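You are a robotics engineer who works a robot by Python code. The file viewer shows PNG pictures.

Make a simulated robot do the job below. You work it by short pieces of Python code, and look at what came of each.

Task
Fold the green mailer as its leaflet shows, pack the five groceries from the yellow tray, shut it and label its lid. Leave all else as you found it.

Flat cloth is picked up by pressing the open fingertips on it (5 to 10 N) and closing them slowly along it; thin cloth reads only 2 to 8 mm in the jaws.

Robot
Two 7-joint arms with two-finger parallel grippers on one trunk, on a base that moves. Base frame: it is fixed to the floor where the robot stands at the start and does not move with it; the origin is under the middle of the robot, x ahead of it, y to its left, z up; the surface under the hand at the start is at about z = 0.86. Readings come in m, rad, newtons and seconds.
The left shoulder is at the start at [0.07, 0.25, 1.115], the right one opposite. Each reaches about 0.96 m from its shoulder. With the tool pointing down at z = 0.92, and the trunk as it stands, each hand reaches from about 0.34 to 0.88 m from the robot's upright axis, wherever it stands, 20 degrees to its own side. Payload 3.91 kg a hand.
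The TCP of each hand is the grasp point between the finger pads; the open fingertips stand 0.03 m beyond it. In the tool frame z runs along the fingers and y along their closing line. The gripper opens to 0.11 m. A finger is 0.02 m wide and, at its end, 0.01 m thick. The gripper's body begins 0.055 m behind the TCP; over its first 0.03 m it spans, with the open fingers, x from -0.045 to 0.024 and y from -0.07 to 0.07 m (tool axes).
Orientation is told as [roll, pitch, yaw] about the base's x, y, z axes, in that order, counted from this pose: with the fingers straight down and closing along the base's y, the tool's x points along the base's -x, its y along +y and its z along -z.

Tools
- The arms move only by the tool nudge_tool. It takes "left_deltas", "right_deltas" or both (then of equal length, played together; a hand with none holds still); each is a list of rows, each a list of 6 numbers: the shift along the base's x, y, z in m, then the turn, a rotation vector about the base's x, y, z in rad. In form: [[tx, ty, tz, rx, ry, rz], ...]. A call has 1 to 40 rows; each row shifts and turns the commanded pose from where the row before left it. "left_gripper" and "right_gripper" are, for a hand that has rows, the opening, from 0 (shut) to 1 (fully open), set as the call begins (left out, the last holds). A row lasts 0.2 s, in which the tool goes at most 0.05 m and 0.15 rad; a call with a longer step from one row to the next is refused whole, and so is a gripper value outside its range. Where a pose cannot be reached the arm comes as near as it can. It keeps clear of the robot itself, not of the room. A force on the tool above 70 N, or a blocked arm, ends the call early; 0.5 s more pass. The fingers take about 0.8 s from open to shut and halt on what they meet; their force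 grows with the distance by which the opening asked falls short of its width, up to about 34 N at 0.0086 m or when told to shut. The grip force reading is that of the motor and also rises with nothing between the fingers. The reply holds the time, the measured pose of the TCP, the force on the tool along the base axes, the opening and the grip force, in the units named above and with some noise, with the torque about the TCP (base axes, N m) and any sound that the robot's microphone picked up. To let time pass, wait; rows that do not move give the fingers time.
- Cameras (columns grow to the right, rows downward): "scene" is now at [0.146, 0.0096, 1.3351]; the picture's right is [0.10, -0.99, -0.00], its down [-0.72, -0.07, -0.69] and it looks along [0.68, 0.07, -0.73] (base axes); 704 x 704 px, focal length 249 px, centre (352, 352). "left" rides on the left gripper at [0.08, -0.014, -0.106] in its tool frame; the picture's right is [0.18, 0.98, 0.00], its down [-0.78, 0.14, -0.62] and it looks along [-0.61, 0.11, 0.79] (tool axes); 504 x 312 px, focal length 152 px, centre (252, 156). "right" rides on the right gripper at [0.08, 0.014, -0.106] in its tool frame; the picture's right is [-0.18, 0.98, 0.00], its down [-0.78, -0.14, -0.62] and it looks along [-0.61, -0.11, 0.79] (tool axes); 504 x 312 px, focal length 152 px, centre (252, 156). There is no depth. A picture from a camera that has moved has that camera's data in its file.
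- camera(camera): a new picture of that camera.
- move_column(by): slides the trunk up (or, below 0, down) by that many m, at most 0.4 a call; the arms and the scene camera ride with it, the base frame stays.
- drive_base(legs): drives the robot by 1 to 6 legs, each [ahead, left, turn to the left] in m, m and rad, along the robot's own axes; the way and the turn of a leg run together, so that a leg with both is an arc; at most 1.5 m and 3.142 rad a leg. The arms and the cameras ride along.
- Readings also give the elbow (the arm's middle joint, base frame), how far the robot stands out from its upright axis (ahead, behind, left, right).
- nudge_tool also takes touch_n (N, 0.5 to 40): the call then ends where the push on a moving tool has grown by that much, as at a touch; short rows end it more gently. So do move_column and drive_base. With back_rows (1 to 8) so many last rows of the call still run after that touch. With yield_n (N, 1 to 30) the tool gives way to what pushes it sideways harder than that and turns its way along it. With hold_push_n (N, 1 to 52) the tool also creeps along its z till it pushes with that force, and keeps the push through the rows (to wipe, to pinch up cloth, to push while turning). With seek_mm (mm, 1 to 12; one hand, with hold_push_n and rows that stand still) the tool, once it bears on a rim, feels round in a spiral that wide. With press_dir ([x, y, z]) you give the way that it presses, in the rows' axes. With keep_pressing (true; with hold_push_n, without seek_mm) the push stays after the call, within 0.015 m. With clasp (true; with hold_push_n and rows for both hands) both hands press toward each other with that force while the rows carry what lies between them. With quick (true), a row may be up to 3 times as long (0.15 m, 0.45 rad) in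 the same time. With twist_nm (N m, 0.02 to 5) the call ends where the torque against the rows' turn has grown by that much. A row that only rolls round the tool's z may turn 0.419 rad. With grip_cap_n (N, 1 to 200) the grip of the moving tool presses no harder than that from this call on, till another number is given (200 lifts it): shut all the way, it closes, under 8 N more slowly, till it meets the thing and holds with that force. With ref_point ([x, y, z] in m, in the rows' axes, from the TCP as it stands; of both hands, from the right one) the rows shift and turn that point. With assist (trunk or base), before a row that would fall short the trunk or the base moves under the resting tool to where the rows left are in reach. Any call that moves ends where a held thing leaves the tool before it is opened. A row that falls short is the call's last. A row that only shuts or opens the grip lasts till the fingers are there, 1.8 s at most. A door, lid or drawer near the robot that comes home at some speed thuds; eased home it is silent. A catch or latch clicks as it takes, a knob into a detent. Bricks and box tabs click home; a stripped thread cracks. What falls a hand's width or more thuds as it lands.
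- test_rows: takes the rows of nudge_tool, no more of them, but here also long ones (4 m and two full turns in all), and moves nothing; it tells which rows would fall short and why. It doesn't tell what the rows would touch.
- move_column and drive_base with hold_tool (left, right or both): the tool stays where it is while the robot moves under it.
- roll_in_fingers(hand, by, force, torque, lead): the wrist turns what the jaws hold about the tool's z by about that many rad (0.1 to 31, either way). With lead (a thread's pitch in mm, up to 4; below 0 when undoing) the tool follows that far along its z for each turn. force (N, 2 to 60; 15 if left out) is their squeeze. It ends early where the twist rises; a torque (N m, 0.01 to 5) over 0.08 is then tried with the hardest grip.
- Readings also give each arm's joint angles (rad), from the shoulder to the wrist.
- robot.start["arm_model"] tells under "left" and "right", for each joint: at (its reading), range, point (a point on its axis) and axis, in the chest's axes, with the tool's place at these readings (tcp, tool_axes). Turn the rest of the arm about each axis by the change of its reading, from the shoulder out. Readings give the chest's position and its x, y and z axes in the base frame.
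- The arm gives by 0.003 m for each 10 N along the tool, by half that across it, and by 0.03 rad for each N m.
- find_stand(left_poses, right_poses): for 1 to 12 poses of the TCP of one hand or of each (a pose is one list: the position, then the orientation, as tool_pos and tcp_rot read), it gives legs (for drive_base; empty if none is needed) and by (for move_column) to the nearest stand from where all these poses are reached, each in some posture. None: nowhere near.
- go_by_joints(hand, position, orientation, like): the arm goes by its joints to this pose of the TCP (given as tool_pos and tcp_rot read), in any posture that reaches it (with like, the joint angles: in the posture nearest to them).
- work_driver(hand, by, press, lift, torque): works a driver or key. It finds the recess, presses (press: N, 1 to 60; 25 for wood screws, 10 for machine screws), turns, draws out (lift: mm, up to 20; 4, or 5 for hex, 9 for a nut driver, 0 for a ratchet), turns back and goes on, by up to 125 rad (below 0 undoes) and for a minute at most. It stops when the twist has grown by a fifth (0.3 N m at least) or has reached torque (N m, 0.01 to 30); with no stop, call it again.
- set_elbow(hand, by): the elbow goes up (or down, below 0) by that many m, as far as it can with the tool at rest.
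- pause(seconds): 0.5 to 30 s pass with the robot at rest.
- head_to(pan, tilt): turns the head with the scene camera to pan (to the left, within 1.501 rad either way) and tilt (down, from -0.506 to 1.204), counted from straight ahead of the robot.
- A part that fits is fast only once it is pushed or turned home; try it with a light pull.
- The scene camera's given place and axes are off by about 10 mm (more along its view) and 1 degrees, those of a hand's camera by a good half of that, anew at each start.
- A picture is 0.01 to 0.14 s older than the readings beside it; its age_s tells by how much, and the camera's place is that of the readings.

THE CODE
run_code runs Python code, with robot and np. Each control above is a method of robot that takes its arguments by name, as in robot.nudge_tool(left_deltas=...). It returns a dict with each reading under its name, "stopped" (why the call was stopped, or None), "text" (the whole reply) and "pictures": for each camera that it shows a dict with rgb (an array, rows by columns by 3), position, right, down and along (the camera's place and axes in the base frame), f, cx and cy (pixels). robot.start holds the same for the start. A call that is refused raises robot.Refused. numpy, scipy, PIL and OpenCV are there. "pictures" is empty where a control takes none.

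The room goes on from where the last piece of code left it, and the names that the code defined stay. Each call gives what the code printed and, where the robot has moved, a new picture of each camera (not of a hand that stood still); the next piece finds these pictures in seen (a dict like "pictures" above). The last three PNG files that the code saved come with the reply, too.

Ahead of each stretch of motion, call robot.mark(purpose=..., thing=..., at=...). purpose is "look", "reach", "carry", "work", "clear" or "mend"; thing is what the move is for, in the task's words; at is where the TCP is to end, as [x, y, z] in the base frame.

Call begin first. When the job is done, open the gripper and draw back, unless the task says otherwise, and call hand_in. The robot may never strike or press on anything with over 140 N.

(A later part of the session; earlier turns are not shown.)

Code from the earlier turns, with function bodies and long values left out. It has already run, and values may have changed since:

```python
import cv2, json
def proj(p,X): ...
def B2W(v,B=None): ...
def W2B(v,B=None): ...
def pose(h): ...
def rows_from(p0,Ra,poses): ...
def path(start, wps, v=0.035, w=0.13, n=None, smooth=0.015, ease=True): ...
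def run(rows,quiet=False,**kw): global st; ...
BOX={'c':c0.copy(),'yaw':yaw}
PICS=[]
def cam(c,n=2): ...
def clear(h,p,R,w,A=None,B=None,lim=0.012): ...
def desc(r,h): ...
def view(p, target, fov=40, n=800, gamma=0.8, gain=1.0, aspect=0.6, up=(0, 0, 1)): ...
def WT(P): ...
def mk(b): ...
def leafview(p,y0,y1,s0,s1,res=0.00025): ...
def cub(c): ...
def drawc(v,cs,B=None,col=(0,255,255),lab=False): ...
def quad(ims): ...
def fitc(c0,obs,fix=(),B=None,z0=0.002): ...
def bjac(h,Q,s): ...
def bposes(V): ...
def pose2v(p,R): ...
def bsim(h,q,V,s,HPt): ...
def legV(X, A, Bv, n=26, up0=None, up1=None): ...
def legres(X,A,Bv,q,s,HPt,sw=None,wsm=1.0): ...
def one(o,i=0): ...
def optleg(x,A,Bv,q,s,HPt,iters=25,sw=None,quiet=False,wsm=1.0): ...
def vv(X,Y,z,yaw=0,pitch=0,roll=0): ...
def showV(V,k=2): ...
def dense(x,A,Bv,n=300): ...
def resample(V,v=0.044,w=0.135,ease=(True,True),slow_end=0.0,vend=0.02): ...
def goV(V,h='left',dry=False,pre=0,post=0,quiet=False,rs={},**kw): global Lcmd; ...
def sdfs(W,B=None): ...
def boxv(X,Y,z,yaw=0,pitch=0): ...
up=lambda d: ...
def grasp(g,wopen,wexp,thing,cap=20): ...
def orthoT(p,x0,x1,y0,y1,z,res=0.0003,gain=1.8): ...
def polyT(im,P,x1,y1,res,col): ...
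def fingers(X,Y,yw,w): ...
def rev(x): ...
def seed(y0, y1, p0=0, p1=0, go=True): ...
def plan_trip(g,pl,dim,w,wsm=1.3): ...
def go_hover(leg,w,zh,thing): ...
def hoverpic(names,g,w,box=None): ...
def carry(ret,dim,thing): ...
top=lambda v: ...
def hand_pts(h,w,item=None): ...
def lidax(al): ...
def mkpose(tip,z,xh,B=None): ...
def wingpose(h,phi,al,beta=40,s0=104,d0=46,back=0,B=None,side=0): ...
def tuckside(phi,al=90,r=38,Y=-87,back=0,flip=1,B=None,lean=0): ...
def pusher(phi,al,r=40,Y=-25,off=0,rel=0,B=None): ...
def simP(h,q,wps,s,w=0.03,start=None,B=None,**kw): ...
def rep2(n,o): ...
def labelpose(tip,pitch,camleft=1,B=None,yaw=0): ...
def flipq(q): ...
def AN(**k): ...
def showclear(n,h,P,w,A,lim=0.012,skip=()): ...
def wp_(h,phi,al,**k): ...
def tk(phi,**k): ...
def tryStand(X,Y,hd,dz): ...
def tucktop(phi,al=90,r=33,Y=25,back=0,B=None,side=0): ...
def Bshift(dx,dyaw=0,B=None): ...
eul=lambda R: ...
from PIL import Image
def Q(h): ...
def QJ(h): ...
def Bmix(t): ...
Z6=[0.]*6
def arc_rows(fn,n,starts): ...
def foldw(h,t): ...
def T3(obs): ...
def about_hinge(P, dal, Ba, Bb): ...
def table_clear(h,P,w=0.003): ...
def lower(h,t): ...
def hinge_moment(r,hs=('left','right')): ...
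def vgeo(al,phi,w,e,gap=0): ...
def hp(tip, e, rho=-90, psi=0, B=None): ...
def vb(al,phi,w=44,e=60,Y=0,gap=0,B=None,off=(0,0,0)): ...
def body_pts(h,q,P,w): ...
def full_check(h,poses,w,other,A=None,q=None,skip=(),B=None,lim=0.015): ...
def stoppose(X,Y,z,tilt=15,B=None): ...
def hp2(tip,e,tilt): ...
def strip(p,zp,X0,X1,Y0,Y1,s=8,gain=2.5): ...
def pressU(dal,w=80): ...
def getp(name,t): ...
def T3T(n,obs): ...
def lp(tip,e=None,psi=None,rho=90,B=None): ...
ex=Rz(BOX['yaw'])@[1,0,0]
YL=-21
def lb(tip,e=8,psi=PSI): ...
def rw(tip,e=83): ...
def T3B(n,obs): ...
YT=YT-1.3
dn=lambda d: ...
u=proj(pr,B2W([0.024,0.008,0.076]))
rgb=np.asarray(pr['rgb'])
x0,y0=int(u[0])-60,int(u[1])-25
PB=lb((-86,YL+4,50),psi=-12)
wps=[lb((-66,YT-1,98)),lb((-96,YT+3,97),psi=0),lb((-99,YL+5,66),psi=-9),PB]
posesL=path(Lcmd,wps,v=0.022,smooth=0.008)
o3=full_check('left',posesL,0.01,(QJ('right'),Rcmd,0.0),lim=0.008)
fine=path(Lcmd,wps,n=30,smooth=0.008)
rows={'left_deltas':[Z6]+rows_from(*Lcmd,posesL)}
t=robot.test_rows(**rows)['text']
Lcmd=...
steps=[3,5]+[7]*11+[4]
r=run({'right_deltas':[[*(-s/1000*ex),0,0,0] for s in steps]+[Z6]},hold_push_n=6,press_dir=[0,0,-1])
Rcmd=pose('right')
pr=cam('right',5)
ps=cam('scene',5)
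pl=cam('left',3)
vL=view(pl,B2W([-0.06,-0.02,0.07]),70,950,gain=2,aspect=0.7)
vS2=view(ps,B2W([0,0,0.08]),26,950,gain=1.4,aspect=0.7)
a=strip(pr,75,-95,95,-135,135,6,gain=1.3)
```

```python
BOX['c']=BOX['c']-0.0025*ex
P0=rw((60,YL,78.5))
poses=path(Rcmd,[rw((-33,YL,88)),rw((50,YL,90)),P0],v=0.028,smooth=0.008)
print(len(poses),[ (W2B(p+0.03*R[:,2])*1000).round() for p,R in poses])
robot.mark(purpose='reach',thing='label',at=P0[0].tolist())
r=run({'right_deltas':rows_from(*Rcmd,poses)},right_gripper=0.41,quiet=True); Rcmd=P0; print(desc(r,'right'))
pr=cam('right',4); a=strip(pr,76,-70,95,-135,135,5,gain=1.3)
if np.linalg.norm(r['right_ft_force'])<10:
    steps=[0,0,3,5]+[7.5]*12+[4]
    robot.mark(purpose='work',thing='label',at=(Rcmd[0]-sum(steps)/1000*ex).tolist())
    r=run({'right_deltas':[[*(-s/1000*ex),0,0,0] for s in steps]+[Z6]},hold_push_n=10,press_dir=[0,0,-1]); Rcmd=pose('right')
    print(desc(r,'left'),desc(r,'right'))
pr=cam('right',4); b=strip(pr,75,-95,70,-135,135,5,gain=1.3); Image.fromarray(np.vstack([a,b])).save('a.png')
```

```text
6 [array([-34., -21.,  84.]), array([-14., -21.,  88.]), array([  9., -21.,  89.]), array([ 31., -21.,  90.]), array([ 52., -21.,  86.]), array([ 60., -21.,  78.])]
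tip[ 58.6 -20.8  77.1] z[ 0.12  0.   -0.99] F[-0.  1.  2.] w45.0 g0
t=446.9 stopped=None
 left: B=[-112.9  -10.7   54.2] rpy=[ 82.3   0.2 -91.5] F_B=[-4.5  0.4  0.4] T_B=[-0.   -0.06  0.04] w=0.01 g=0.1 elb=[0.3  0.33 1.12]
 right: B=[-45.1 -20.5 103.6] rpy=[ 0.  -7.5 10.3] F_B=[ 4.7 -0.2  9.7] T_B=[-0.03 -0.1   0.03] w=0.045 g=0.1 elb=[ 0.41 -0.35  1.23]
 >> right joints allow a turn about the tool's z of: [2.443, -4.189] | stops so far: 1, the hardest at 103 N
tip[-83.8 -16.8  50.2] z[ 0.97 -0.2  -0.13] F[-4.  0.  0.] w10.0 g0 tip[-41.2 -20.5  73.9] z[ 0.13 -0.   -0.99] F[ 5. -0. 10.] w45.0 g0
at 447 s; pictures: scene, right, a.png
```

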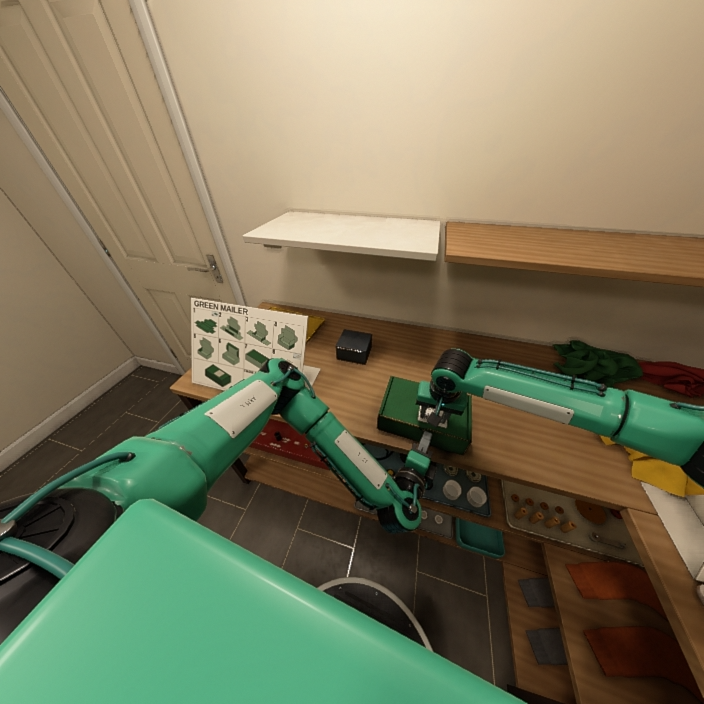

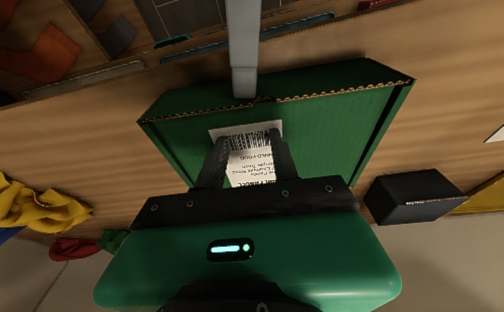

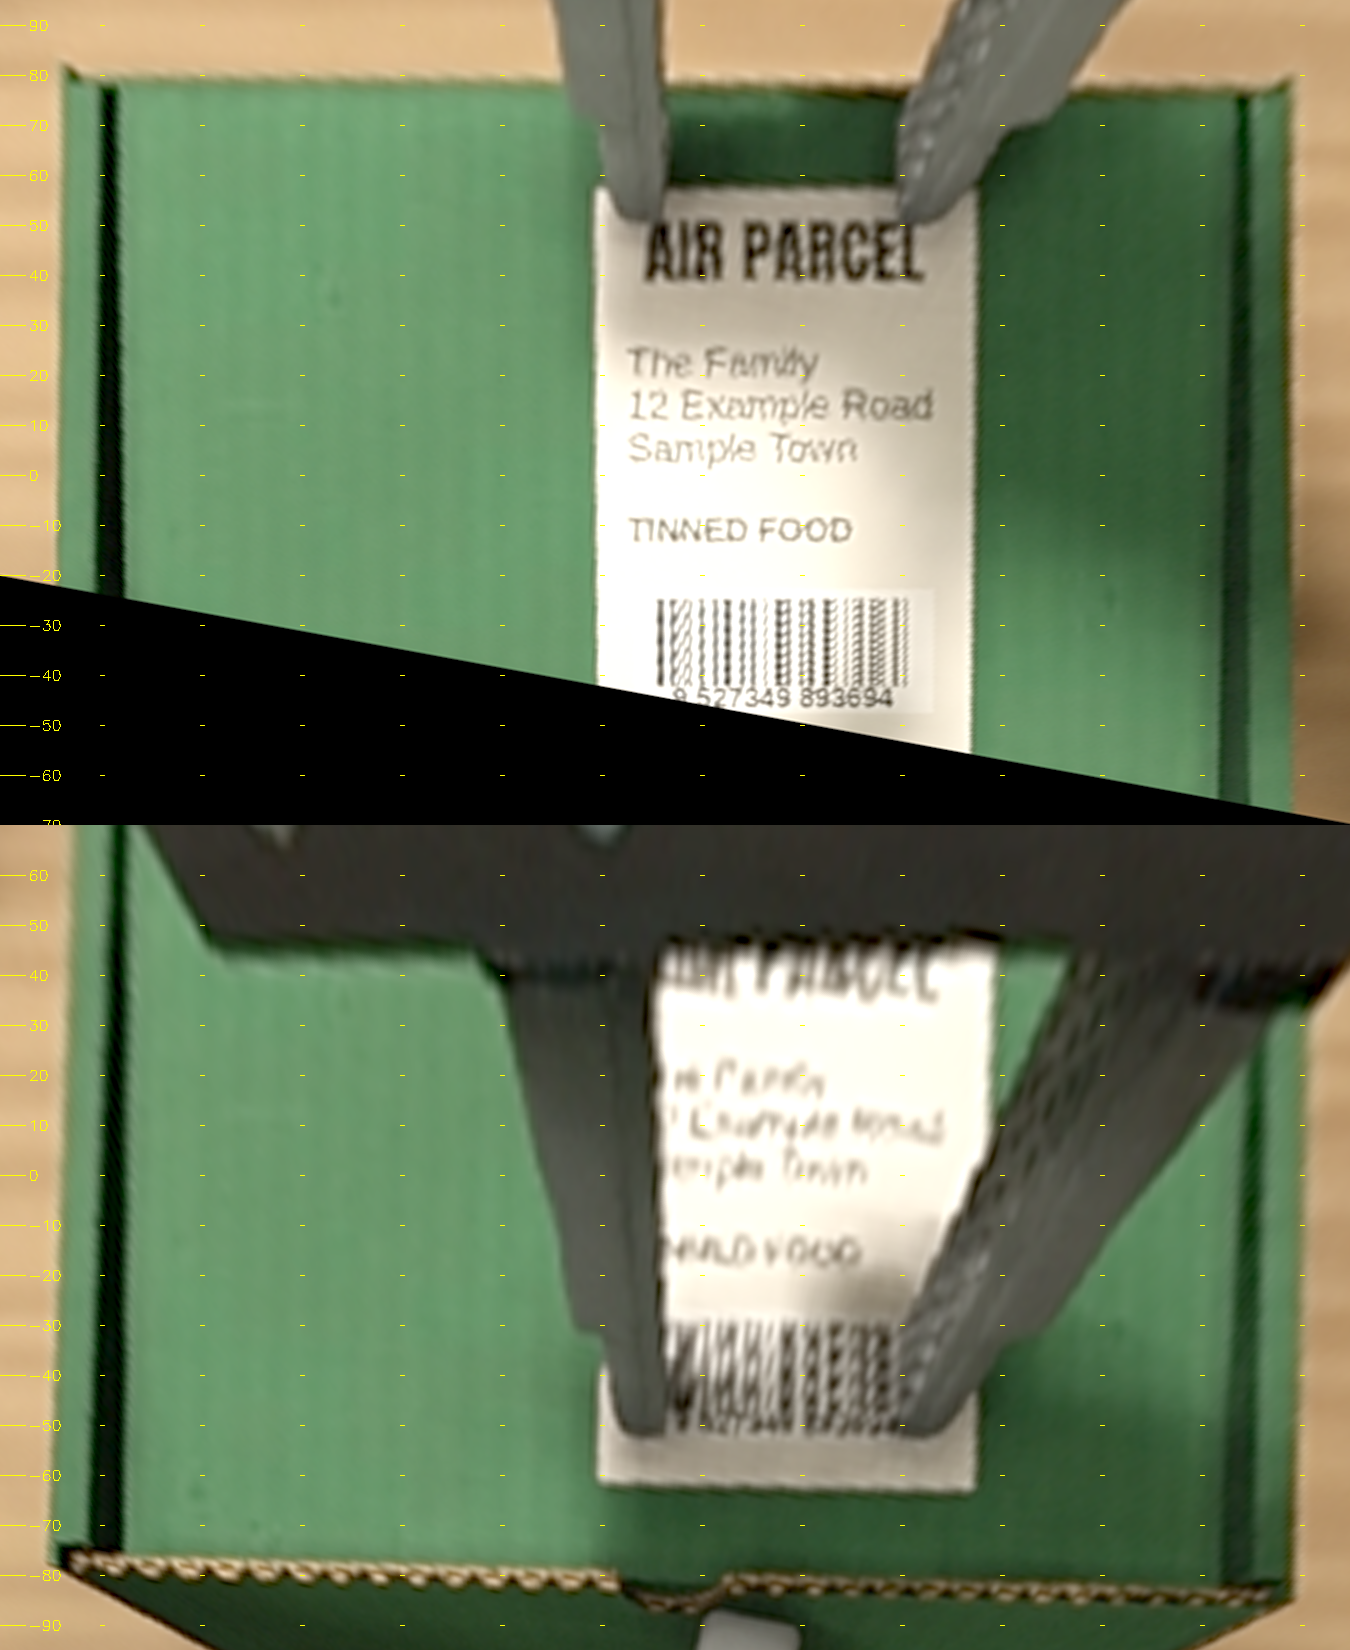

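```python
Lc=Lcmd
L1=lb((-112,10,75),e=12,psi=-14); R1=rw((-38,-40,135))
L2=hp((-150,150,170),32,90,-20,BOX); R2=rw((-50,-170,215),e=78)
n1=3
pL1=path(Lcmd,[lb((-100,-12,53),psi=-12),L1],n=n1,smooth=0.006); pR1=path(Rcmd,[rw((-40,-22,95)),R1],n=n1,smooth=0.006)
n2=max(len(path(L1,[L2])),len(path(R1,[R2]))); pL2=path(L1,[L2],n=n2); pR2=path(R1,[R2],n=n2)
oR=full_check('right',pR1+pR2,0.11,(QJ('left'),Lcmd,0.01),lim=0.01)
o1=full_check('left',pL1,0.01,(oR['q'][1],pR1[1],0.045),lim=0.01); o2=full_check('left',pL2,0.11,(oR['q'][n1-1],R1,0.11),q=o1['q'][-1],lim=0.02)
t=robot.test_rows(left_deltas=rows_from(*Lcmd,pL1+pL2),right_deltas=rows_from(*Rcmd,pR1+pR2))['text']; print(t)
print(table_clear('left',L1,0.11))
```

```text
right      swd 0.48-0.56 q [ 1.6  0.7 -1.6  1.9  1.4 -1.4  1.1]  | lim 0.57 j 6 err 0.0 swivel -88 -88 elbow z 0.38 0.44 n 10
   other arm 56 @ 0 table 90 @ 0 {}
  left       swd 0.45-0.50 q [ 1.2  0.3 -2.1  2.  -0.4 -1.7  0.4]  | lim 0.34 j 6 err 0.1 swivel 87 86 elbow z 0.26 0.28 n 3
   other arm 67 @ 1 table 37 @ 0 {}
  left       swd 0.28-0.43 q [ 1.5  0.8 -2.2  2.5 -0.  -1.3  0.2]  | lim 0.0 j 4 err 0.0 swivel 85 74 elbow z 0.29 0.42 n 7
   other arm 48 @ 0 table 25 @ 0 {}
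every row is in reach
0.015621766963910757
at 447 s; pictures: scene
```

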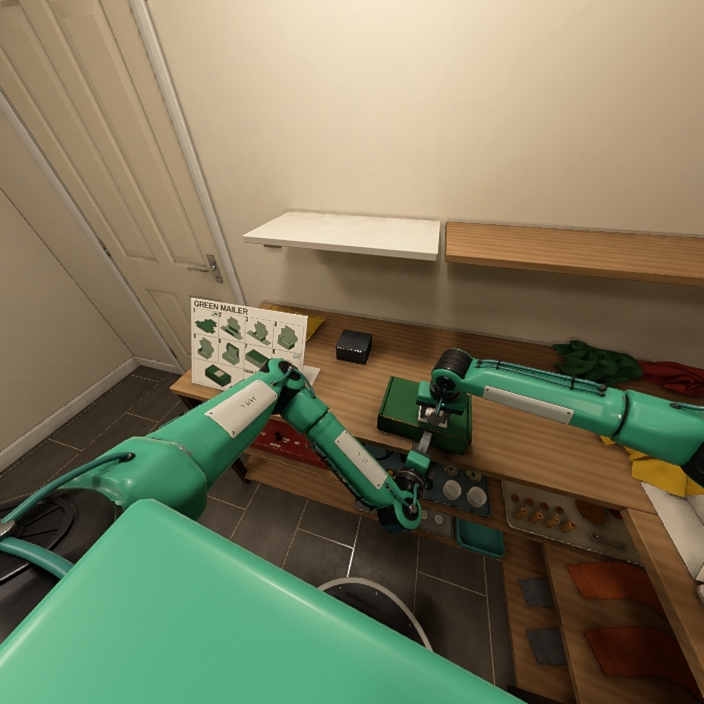

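```python
L1=lb((-112,10,85),e=15,psi=-14); L2=hp((-95,150,205),55,90,-20,BOX)
pL1=path(Lcmd,[lb((-100,-12,54),psi=-12),L1],n=n1,smooth=0.006)
n2=max(len(path(L1,[L2])),len(path(R1,[R2]))); pL2=path(L1,[L2],n=n2); pR2=path(R1,[R2],n=n2)
o1=full_check('left',pL1,0.01,(oR['q'][1],pR1[1],0.045),lim=0.01); o2=full_check('left',pL2,0.11,(oR['q'][n1+1],pR2[1],0.11),q=o1['q'][-1],lim=0.025)
t=robot.test_rows(left_deltas=rows_from(*Lcmd,pL1+pL2),right_deltas=rows_from(*Rcmd,pR1+pR2))['text']; print(t)
mc=min(min(list(clear('left',*P,0.11,lim=0.03).values())+[30]) for P in [L1]+pL2); print(mc)
if 'every row' in t and o2['lim'].min()>0.1 and mc>12 and min(v.min() for v in o2['c'].values())>0.04:
    robot.mark(purpose='clear',thing='green mailer',at=R2[0].tolist())
    r=run({'left_deltas':rows_from(*Lcmd,pL1),'right_deltas':rows_from(*Rcmd,pR1)},quiet=True)
    assert not r['stopped'],r['stopped']
    r=run({'left_deltas':rows_from(*L1,pL2),'right_deltas':rows_from(*R1,pR2)},left_gripper=1,right_gripper=1); Lcmd=L2;Rcmd=R2
    r=robot.pause(seconds=2); st=r
    pl=cam('left',5);pr=cam('right',5);ps=cam('scene',5)
    vL=view(pl,B2W([0,0,0.05]),60,950,gain=1.6,aspect=0.8); vR=view(pr,B2W([0,0,0.05]),55,950,gain=1.6,aspect=0.8)
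    Image.fromarray(np.hstack([vL['rgb'],vR['rgb']])).save('a.png')
    vS2=view(ps,B2W([0,0,0.06]),26,1400,gain=1.4,aspect=0.7); Image.fromarray(vS2['rgb']).save('b.png')
```

```text
left       swd 0.44-0.49 q [ 1.2  0.3 -2.1  2.  -0.4 -1.6  0.4]  | lim 0.33 j 6 err 0.0 swivel 87 87 elbow z 0.26 0.29 n 3
   other arm 59 @ 2 table 39 @ 0 {}
  left       swd 0.34-0.42 q [ 1.8  0.8 -2.   2.3  0.9 -1.1 -0.2]  | lim 0.18 j 4 err 0.1 swivel 86 76 elbow z 0.3 0.49 n 7
   other arm 40 @ 1 table 37 @ 0 {}
every row is in reach
30
t=450.3 stopped=None
 left: B=[-111.3  155.7  230.6] rpy=[ 35.3   0.2 -99.7] F_B=[0.4 0.3 0.5] T_B=[ 0.01 -0.03 -0.01] w=0.1098 g=0.1 elb=[0.2  0.53 1.35]
 right: B=[ -56.6 -170.7  239.5] rpy=[  0.5 -11.4  10.5] F_B=[ 0.6 -0.1 -0.3] T_B=[ 0.    0.02 -0.02] w=0.1101 g=0.0 elb=[ 0.36 -0.5   1.3 ]
 >> left joints allow a turn about the tool's z of: [3.316, -4.363] | right joints allow a turn about the tool's z of: [1.92, -4.014] | stops so far: 1, the hardest at 103 N
at 452 s; pictures: scene, right, left, a.png, b.png
```

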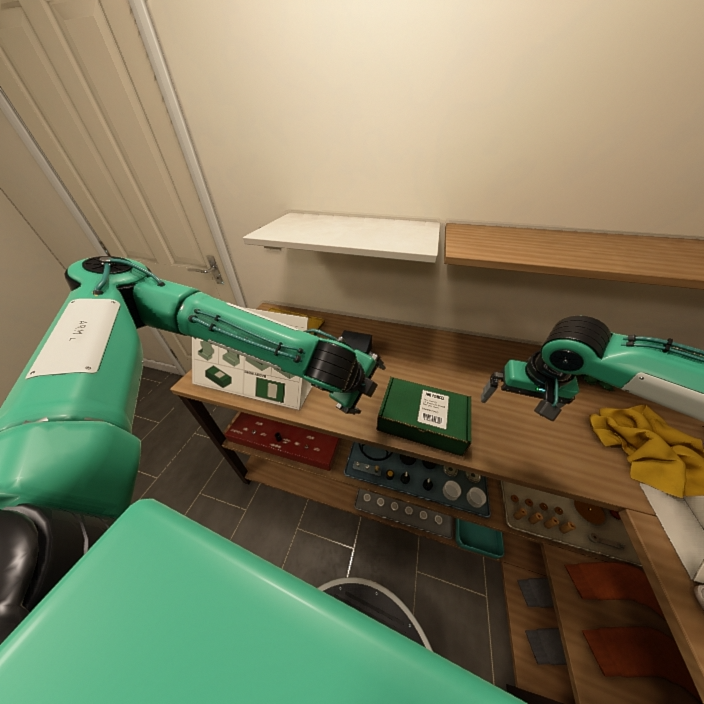

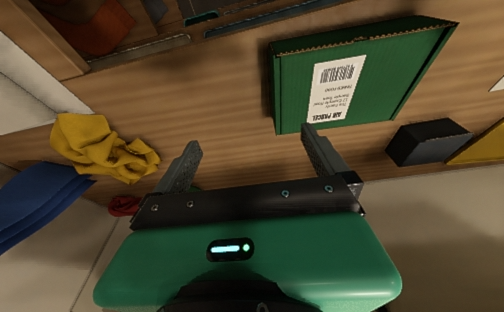

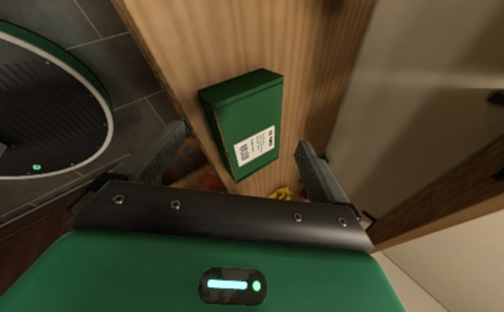

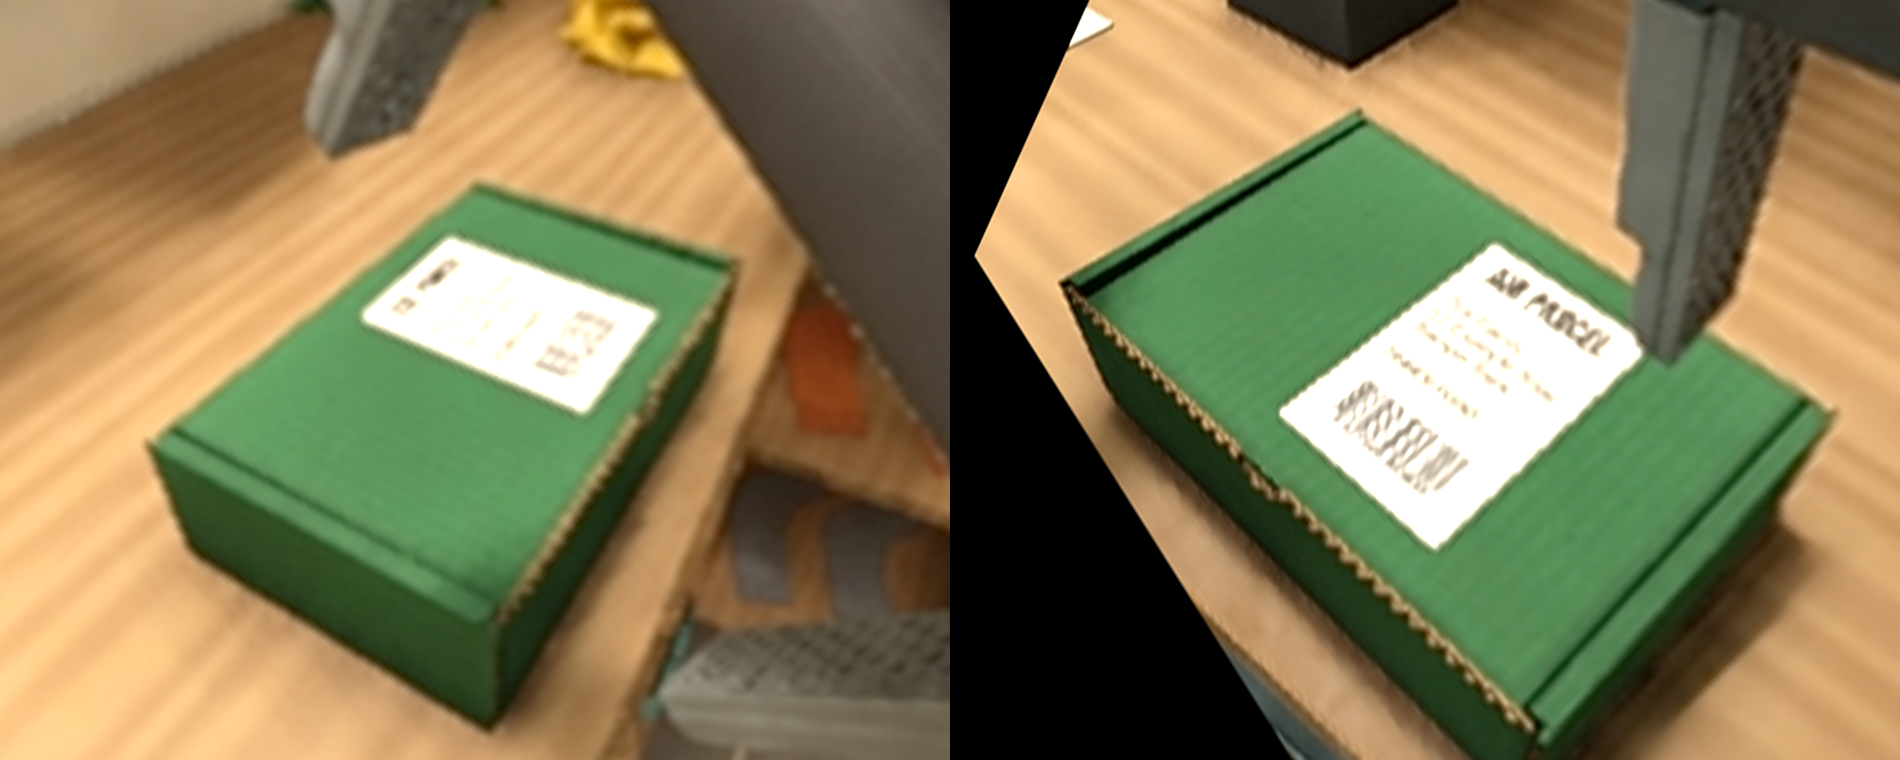

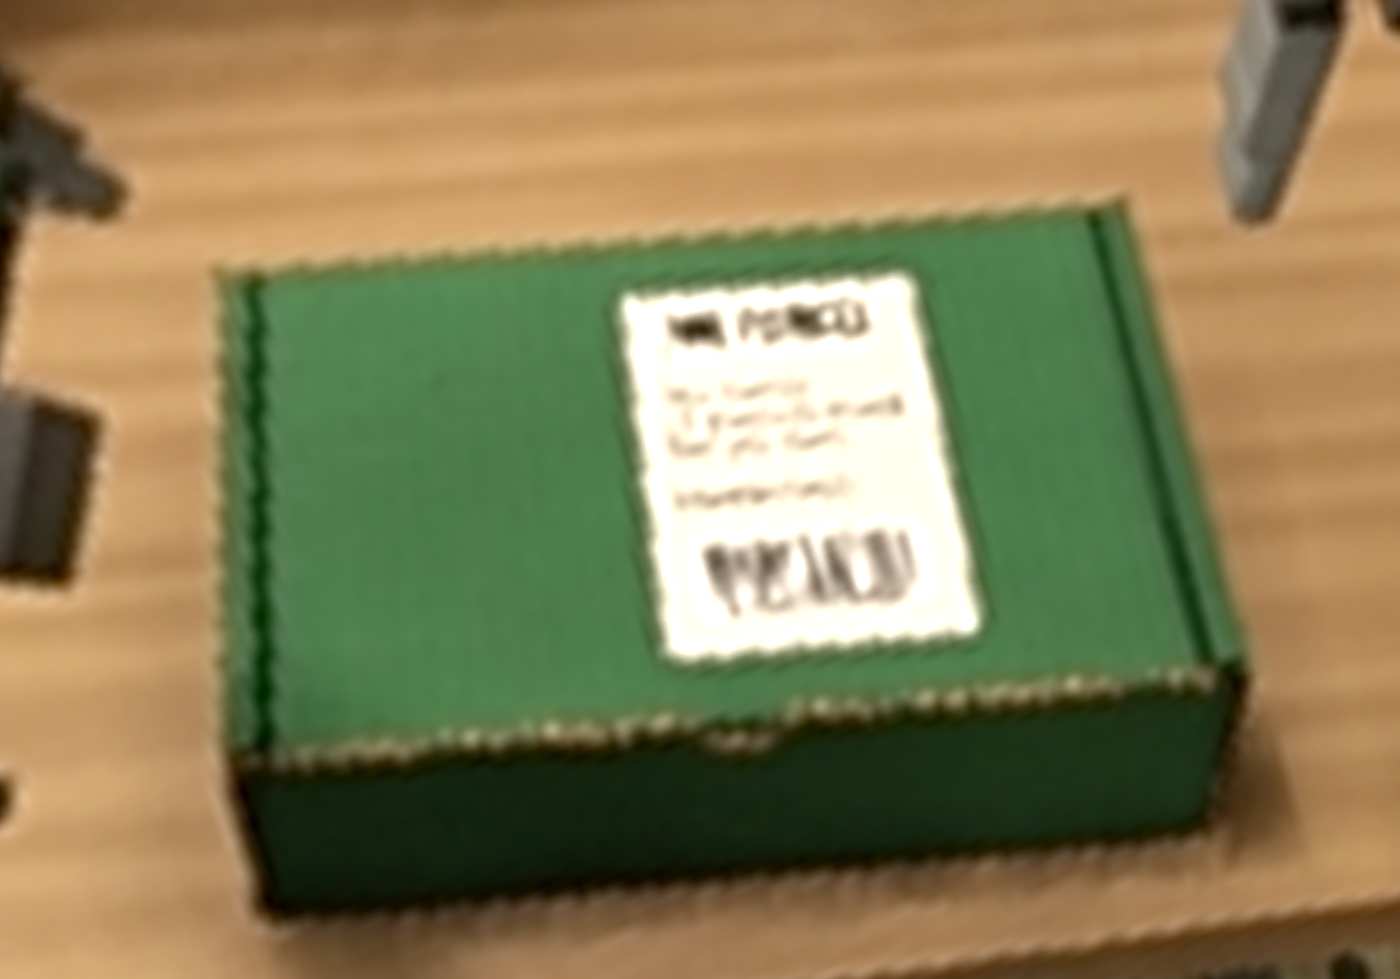

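```python
s0=getp('scene',384.5); s1=getp('scene',446.9) if any(p['name']=='scene' and abs(p['t']-446.9)<0.15 for p in PICS) else getp('scene',441.2)
a=cv2.resize(leafview(s1,0.41,0.66,0.0,0.115,0.0003),None,fx=1,fy=1)
b=strip(pr,75,-95,95,-140,140,3,gain=1.3)
H=max(a.shape[0],b.shape[0]); pad=lambda im:np.pad(im,((0,H-im.shape[0]),(0,0),(0,0)))
Image.fromarray(np.hstack([pad(a),pad(b)])).save('a.png')
A_=np.asarray(s0['rgb'])[270:520,150:704]; B_=np.asarray(s1['rgb'])[270:520,150:704]
Image.fromarray(np.vstack([A_,B_]).astype(np.uint8)).resize((1662,1500),Image.BICUBIC).save('b.png')
print(st['text'])
```

```text
t: 452.3
left_tool_pos: [0.4129, 0.1697, 1.0922]
left_tcp_rot: [0.615, 0.004, -1.738]
left_ft_force: [0.1, -0.5, 0.3]
left_mean force: [-0.05, 0.08, 0.05]
left_torque: [0.02, 0.05, 0.01]
left_gripper_width: 0.1098
left_finger_force: 0.0
left_joint angles: [1.724, 0.843, -1.941, 2.32, 0.838, -1.138, -0.175]
left_elbow: [0.2007, 0.5331, 1.3461]
right_tool_pos: [0.5254, -0.1411, 1.1013]
right_tcp_rot: [0.005, -0.199, 0.181]
right_ft_force: [0.0, 0.0, 0.4]
right_mean force: [0.15, -0.05, 0.01]
right_torque: [0.0, -0.02, 0.03]
right_gripper_width: 0.1101
right_finger_force: 0.0
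right_joint angles: [1.557, 0.745, -1.6, 1.908, 1.367, -1.442, 1.122]
right_elbow: [0.3617, -0.4979, 1.305]
trunk travel left (down, up): [-0.744, 0.196]
robot x, y, heading: [-0.0806, -0.046, 0.124]
stands out: [0.618, 0.29, 0.615, 0.576]
chest position: [-0.0721, -0.0444, 1.3083]
chest axes: [[0.992, 0.1265, -0.0038], [-0.1265, 0.992, -0.0001], [0.0038, 0.0006, 1.0]]
head pan, tilt: [0.36, 0.721]
stops so far: 1, the hardest at 103 N
at 452 s; pictures: a.png, b.png
```

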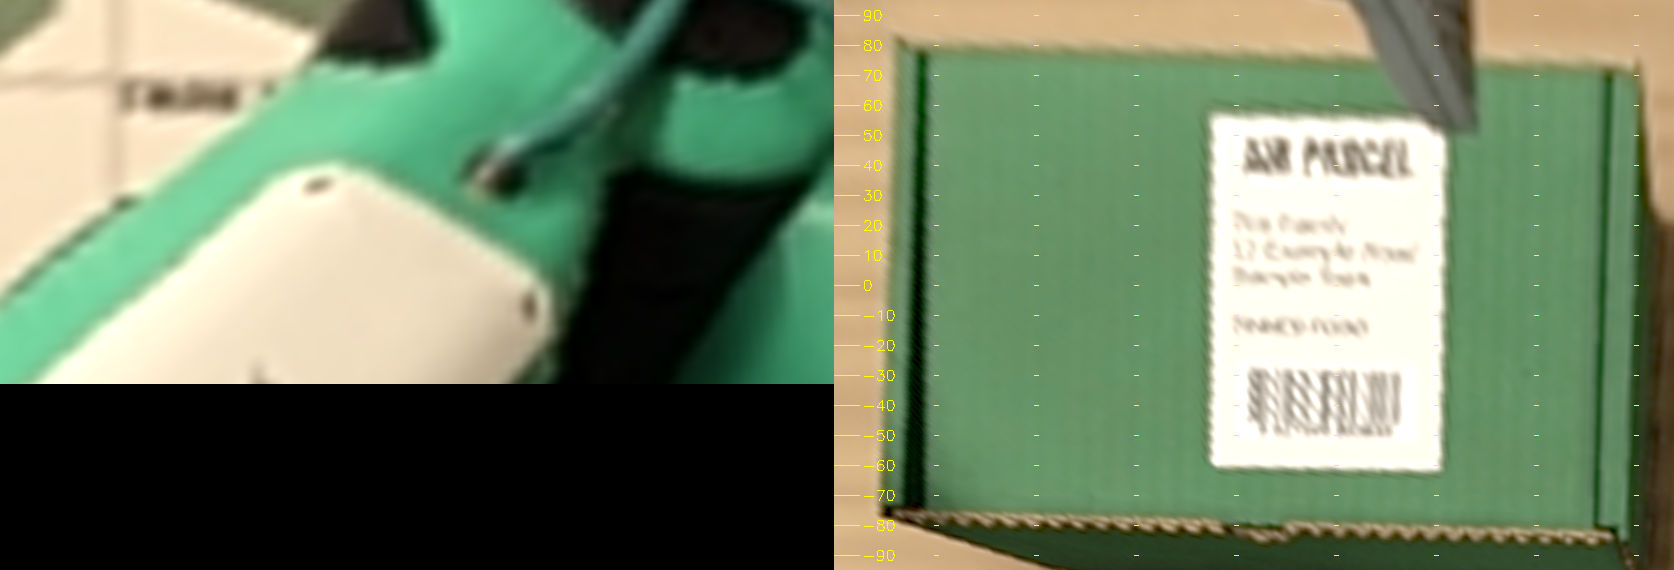

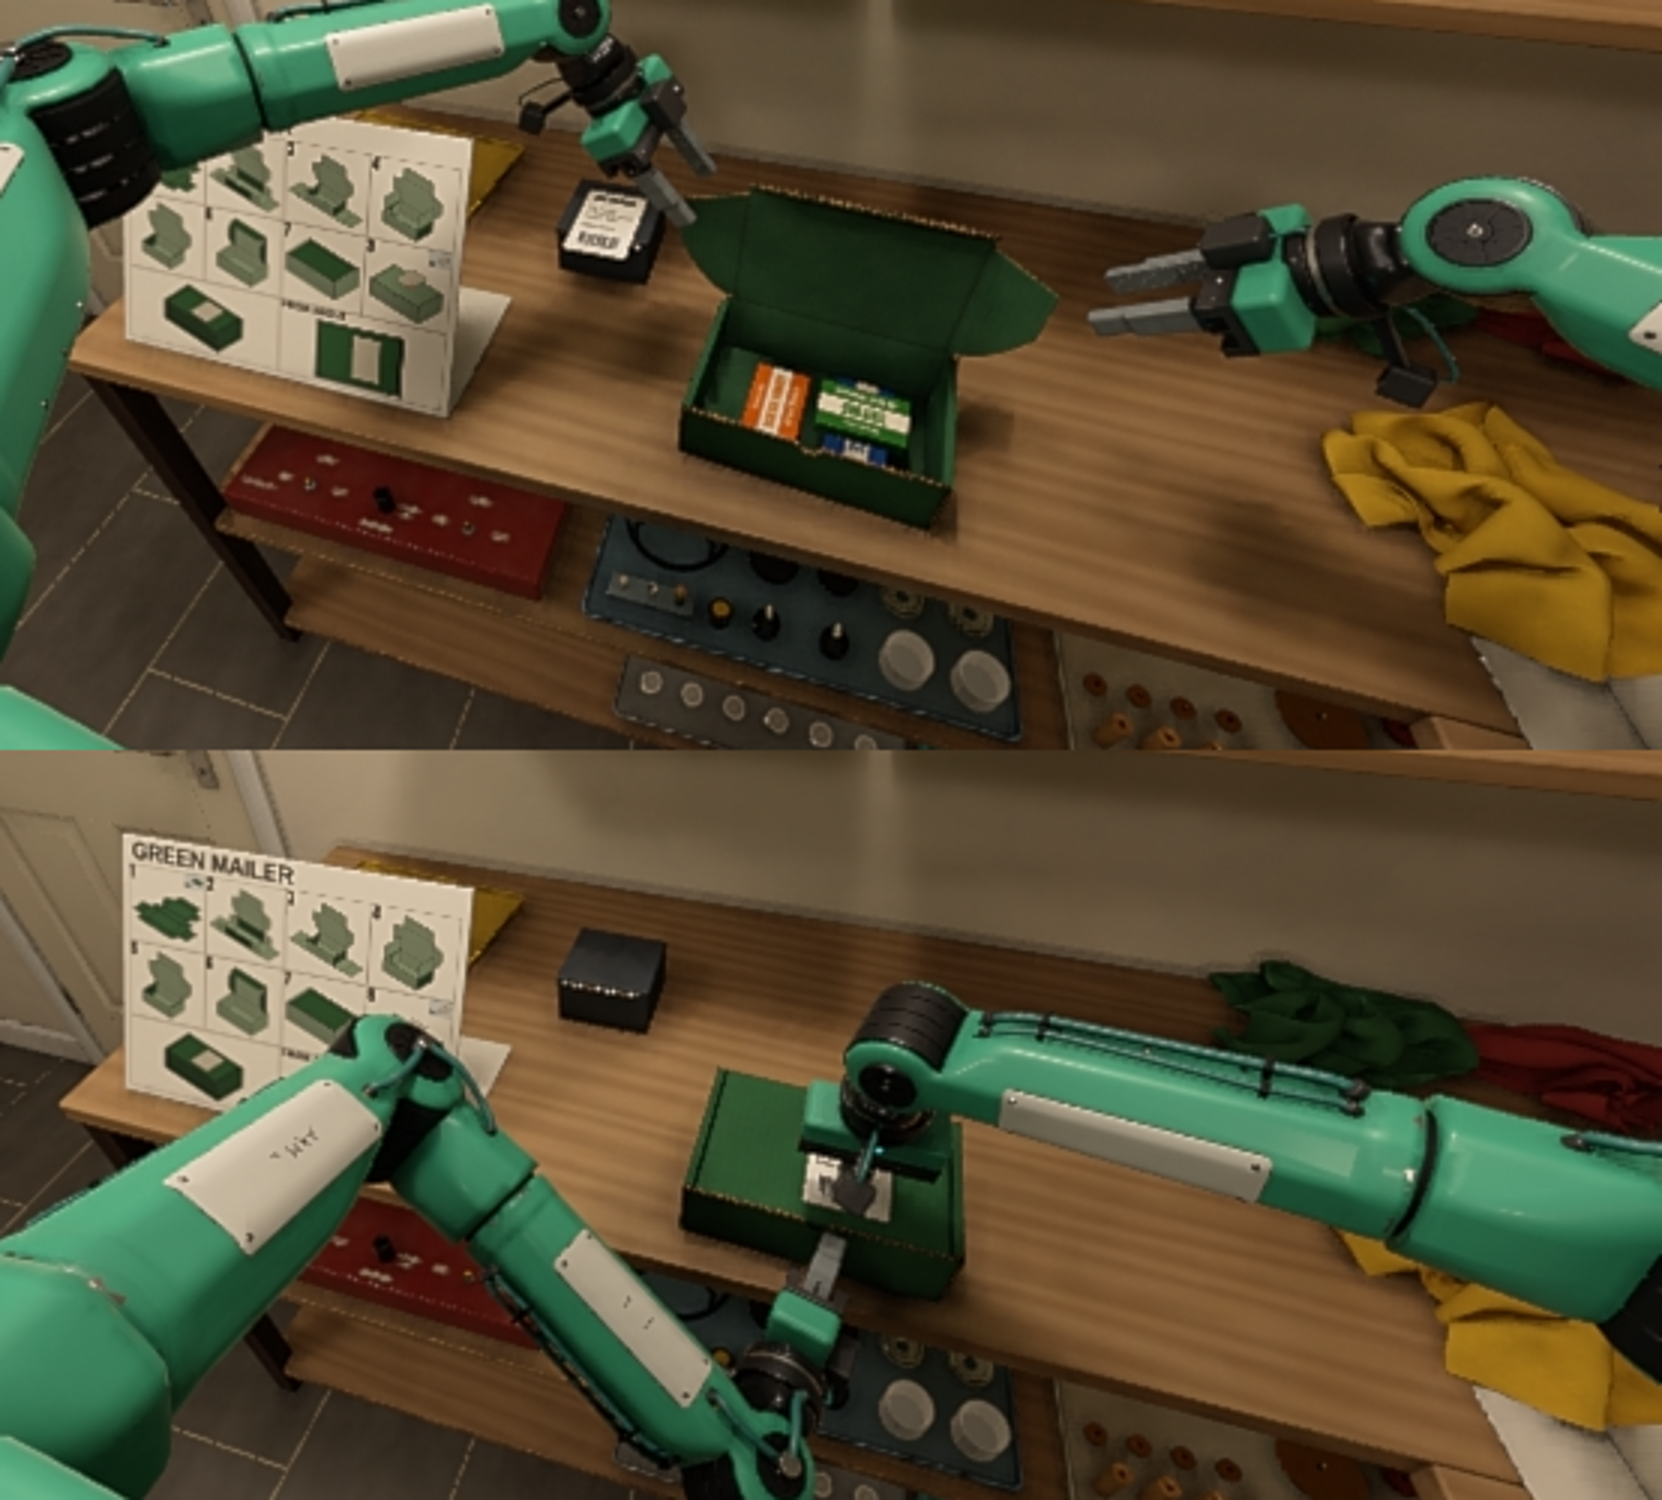

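Request:
hand_in()

```text
Handed in.
```

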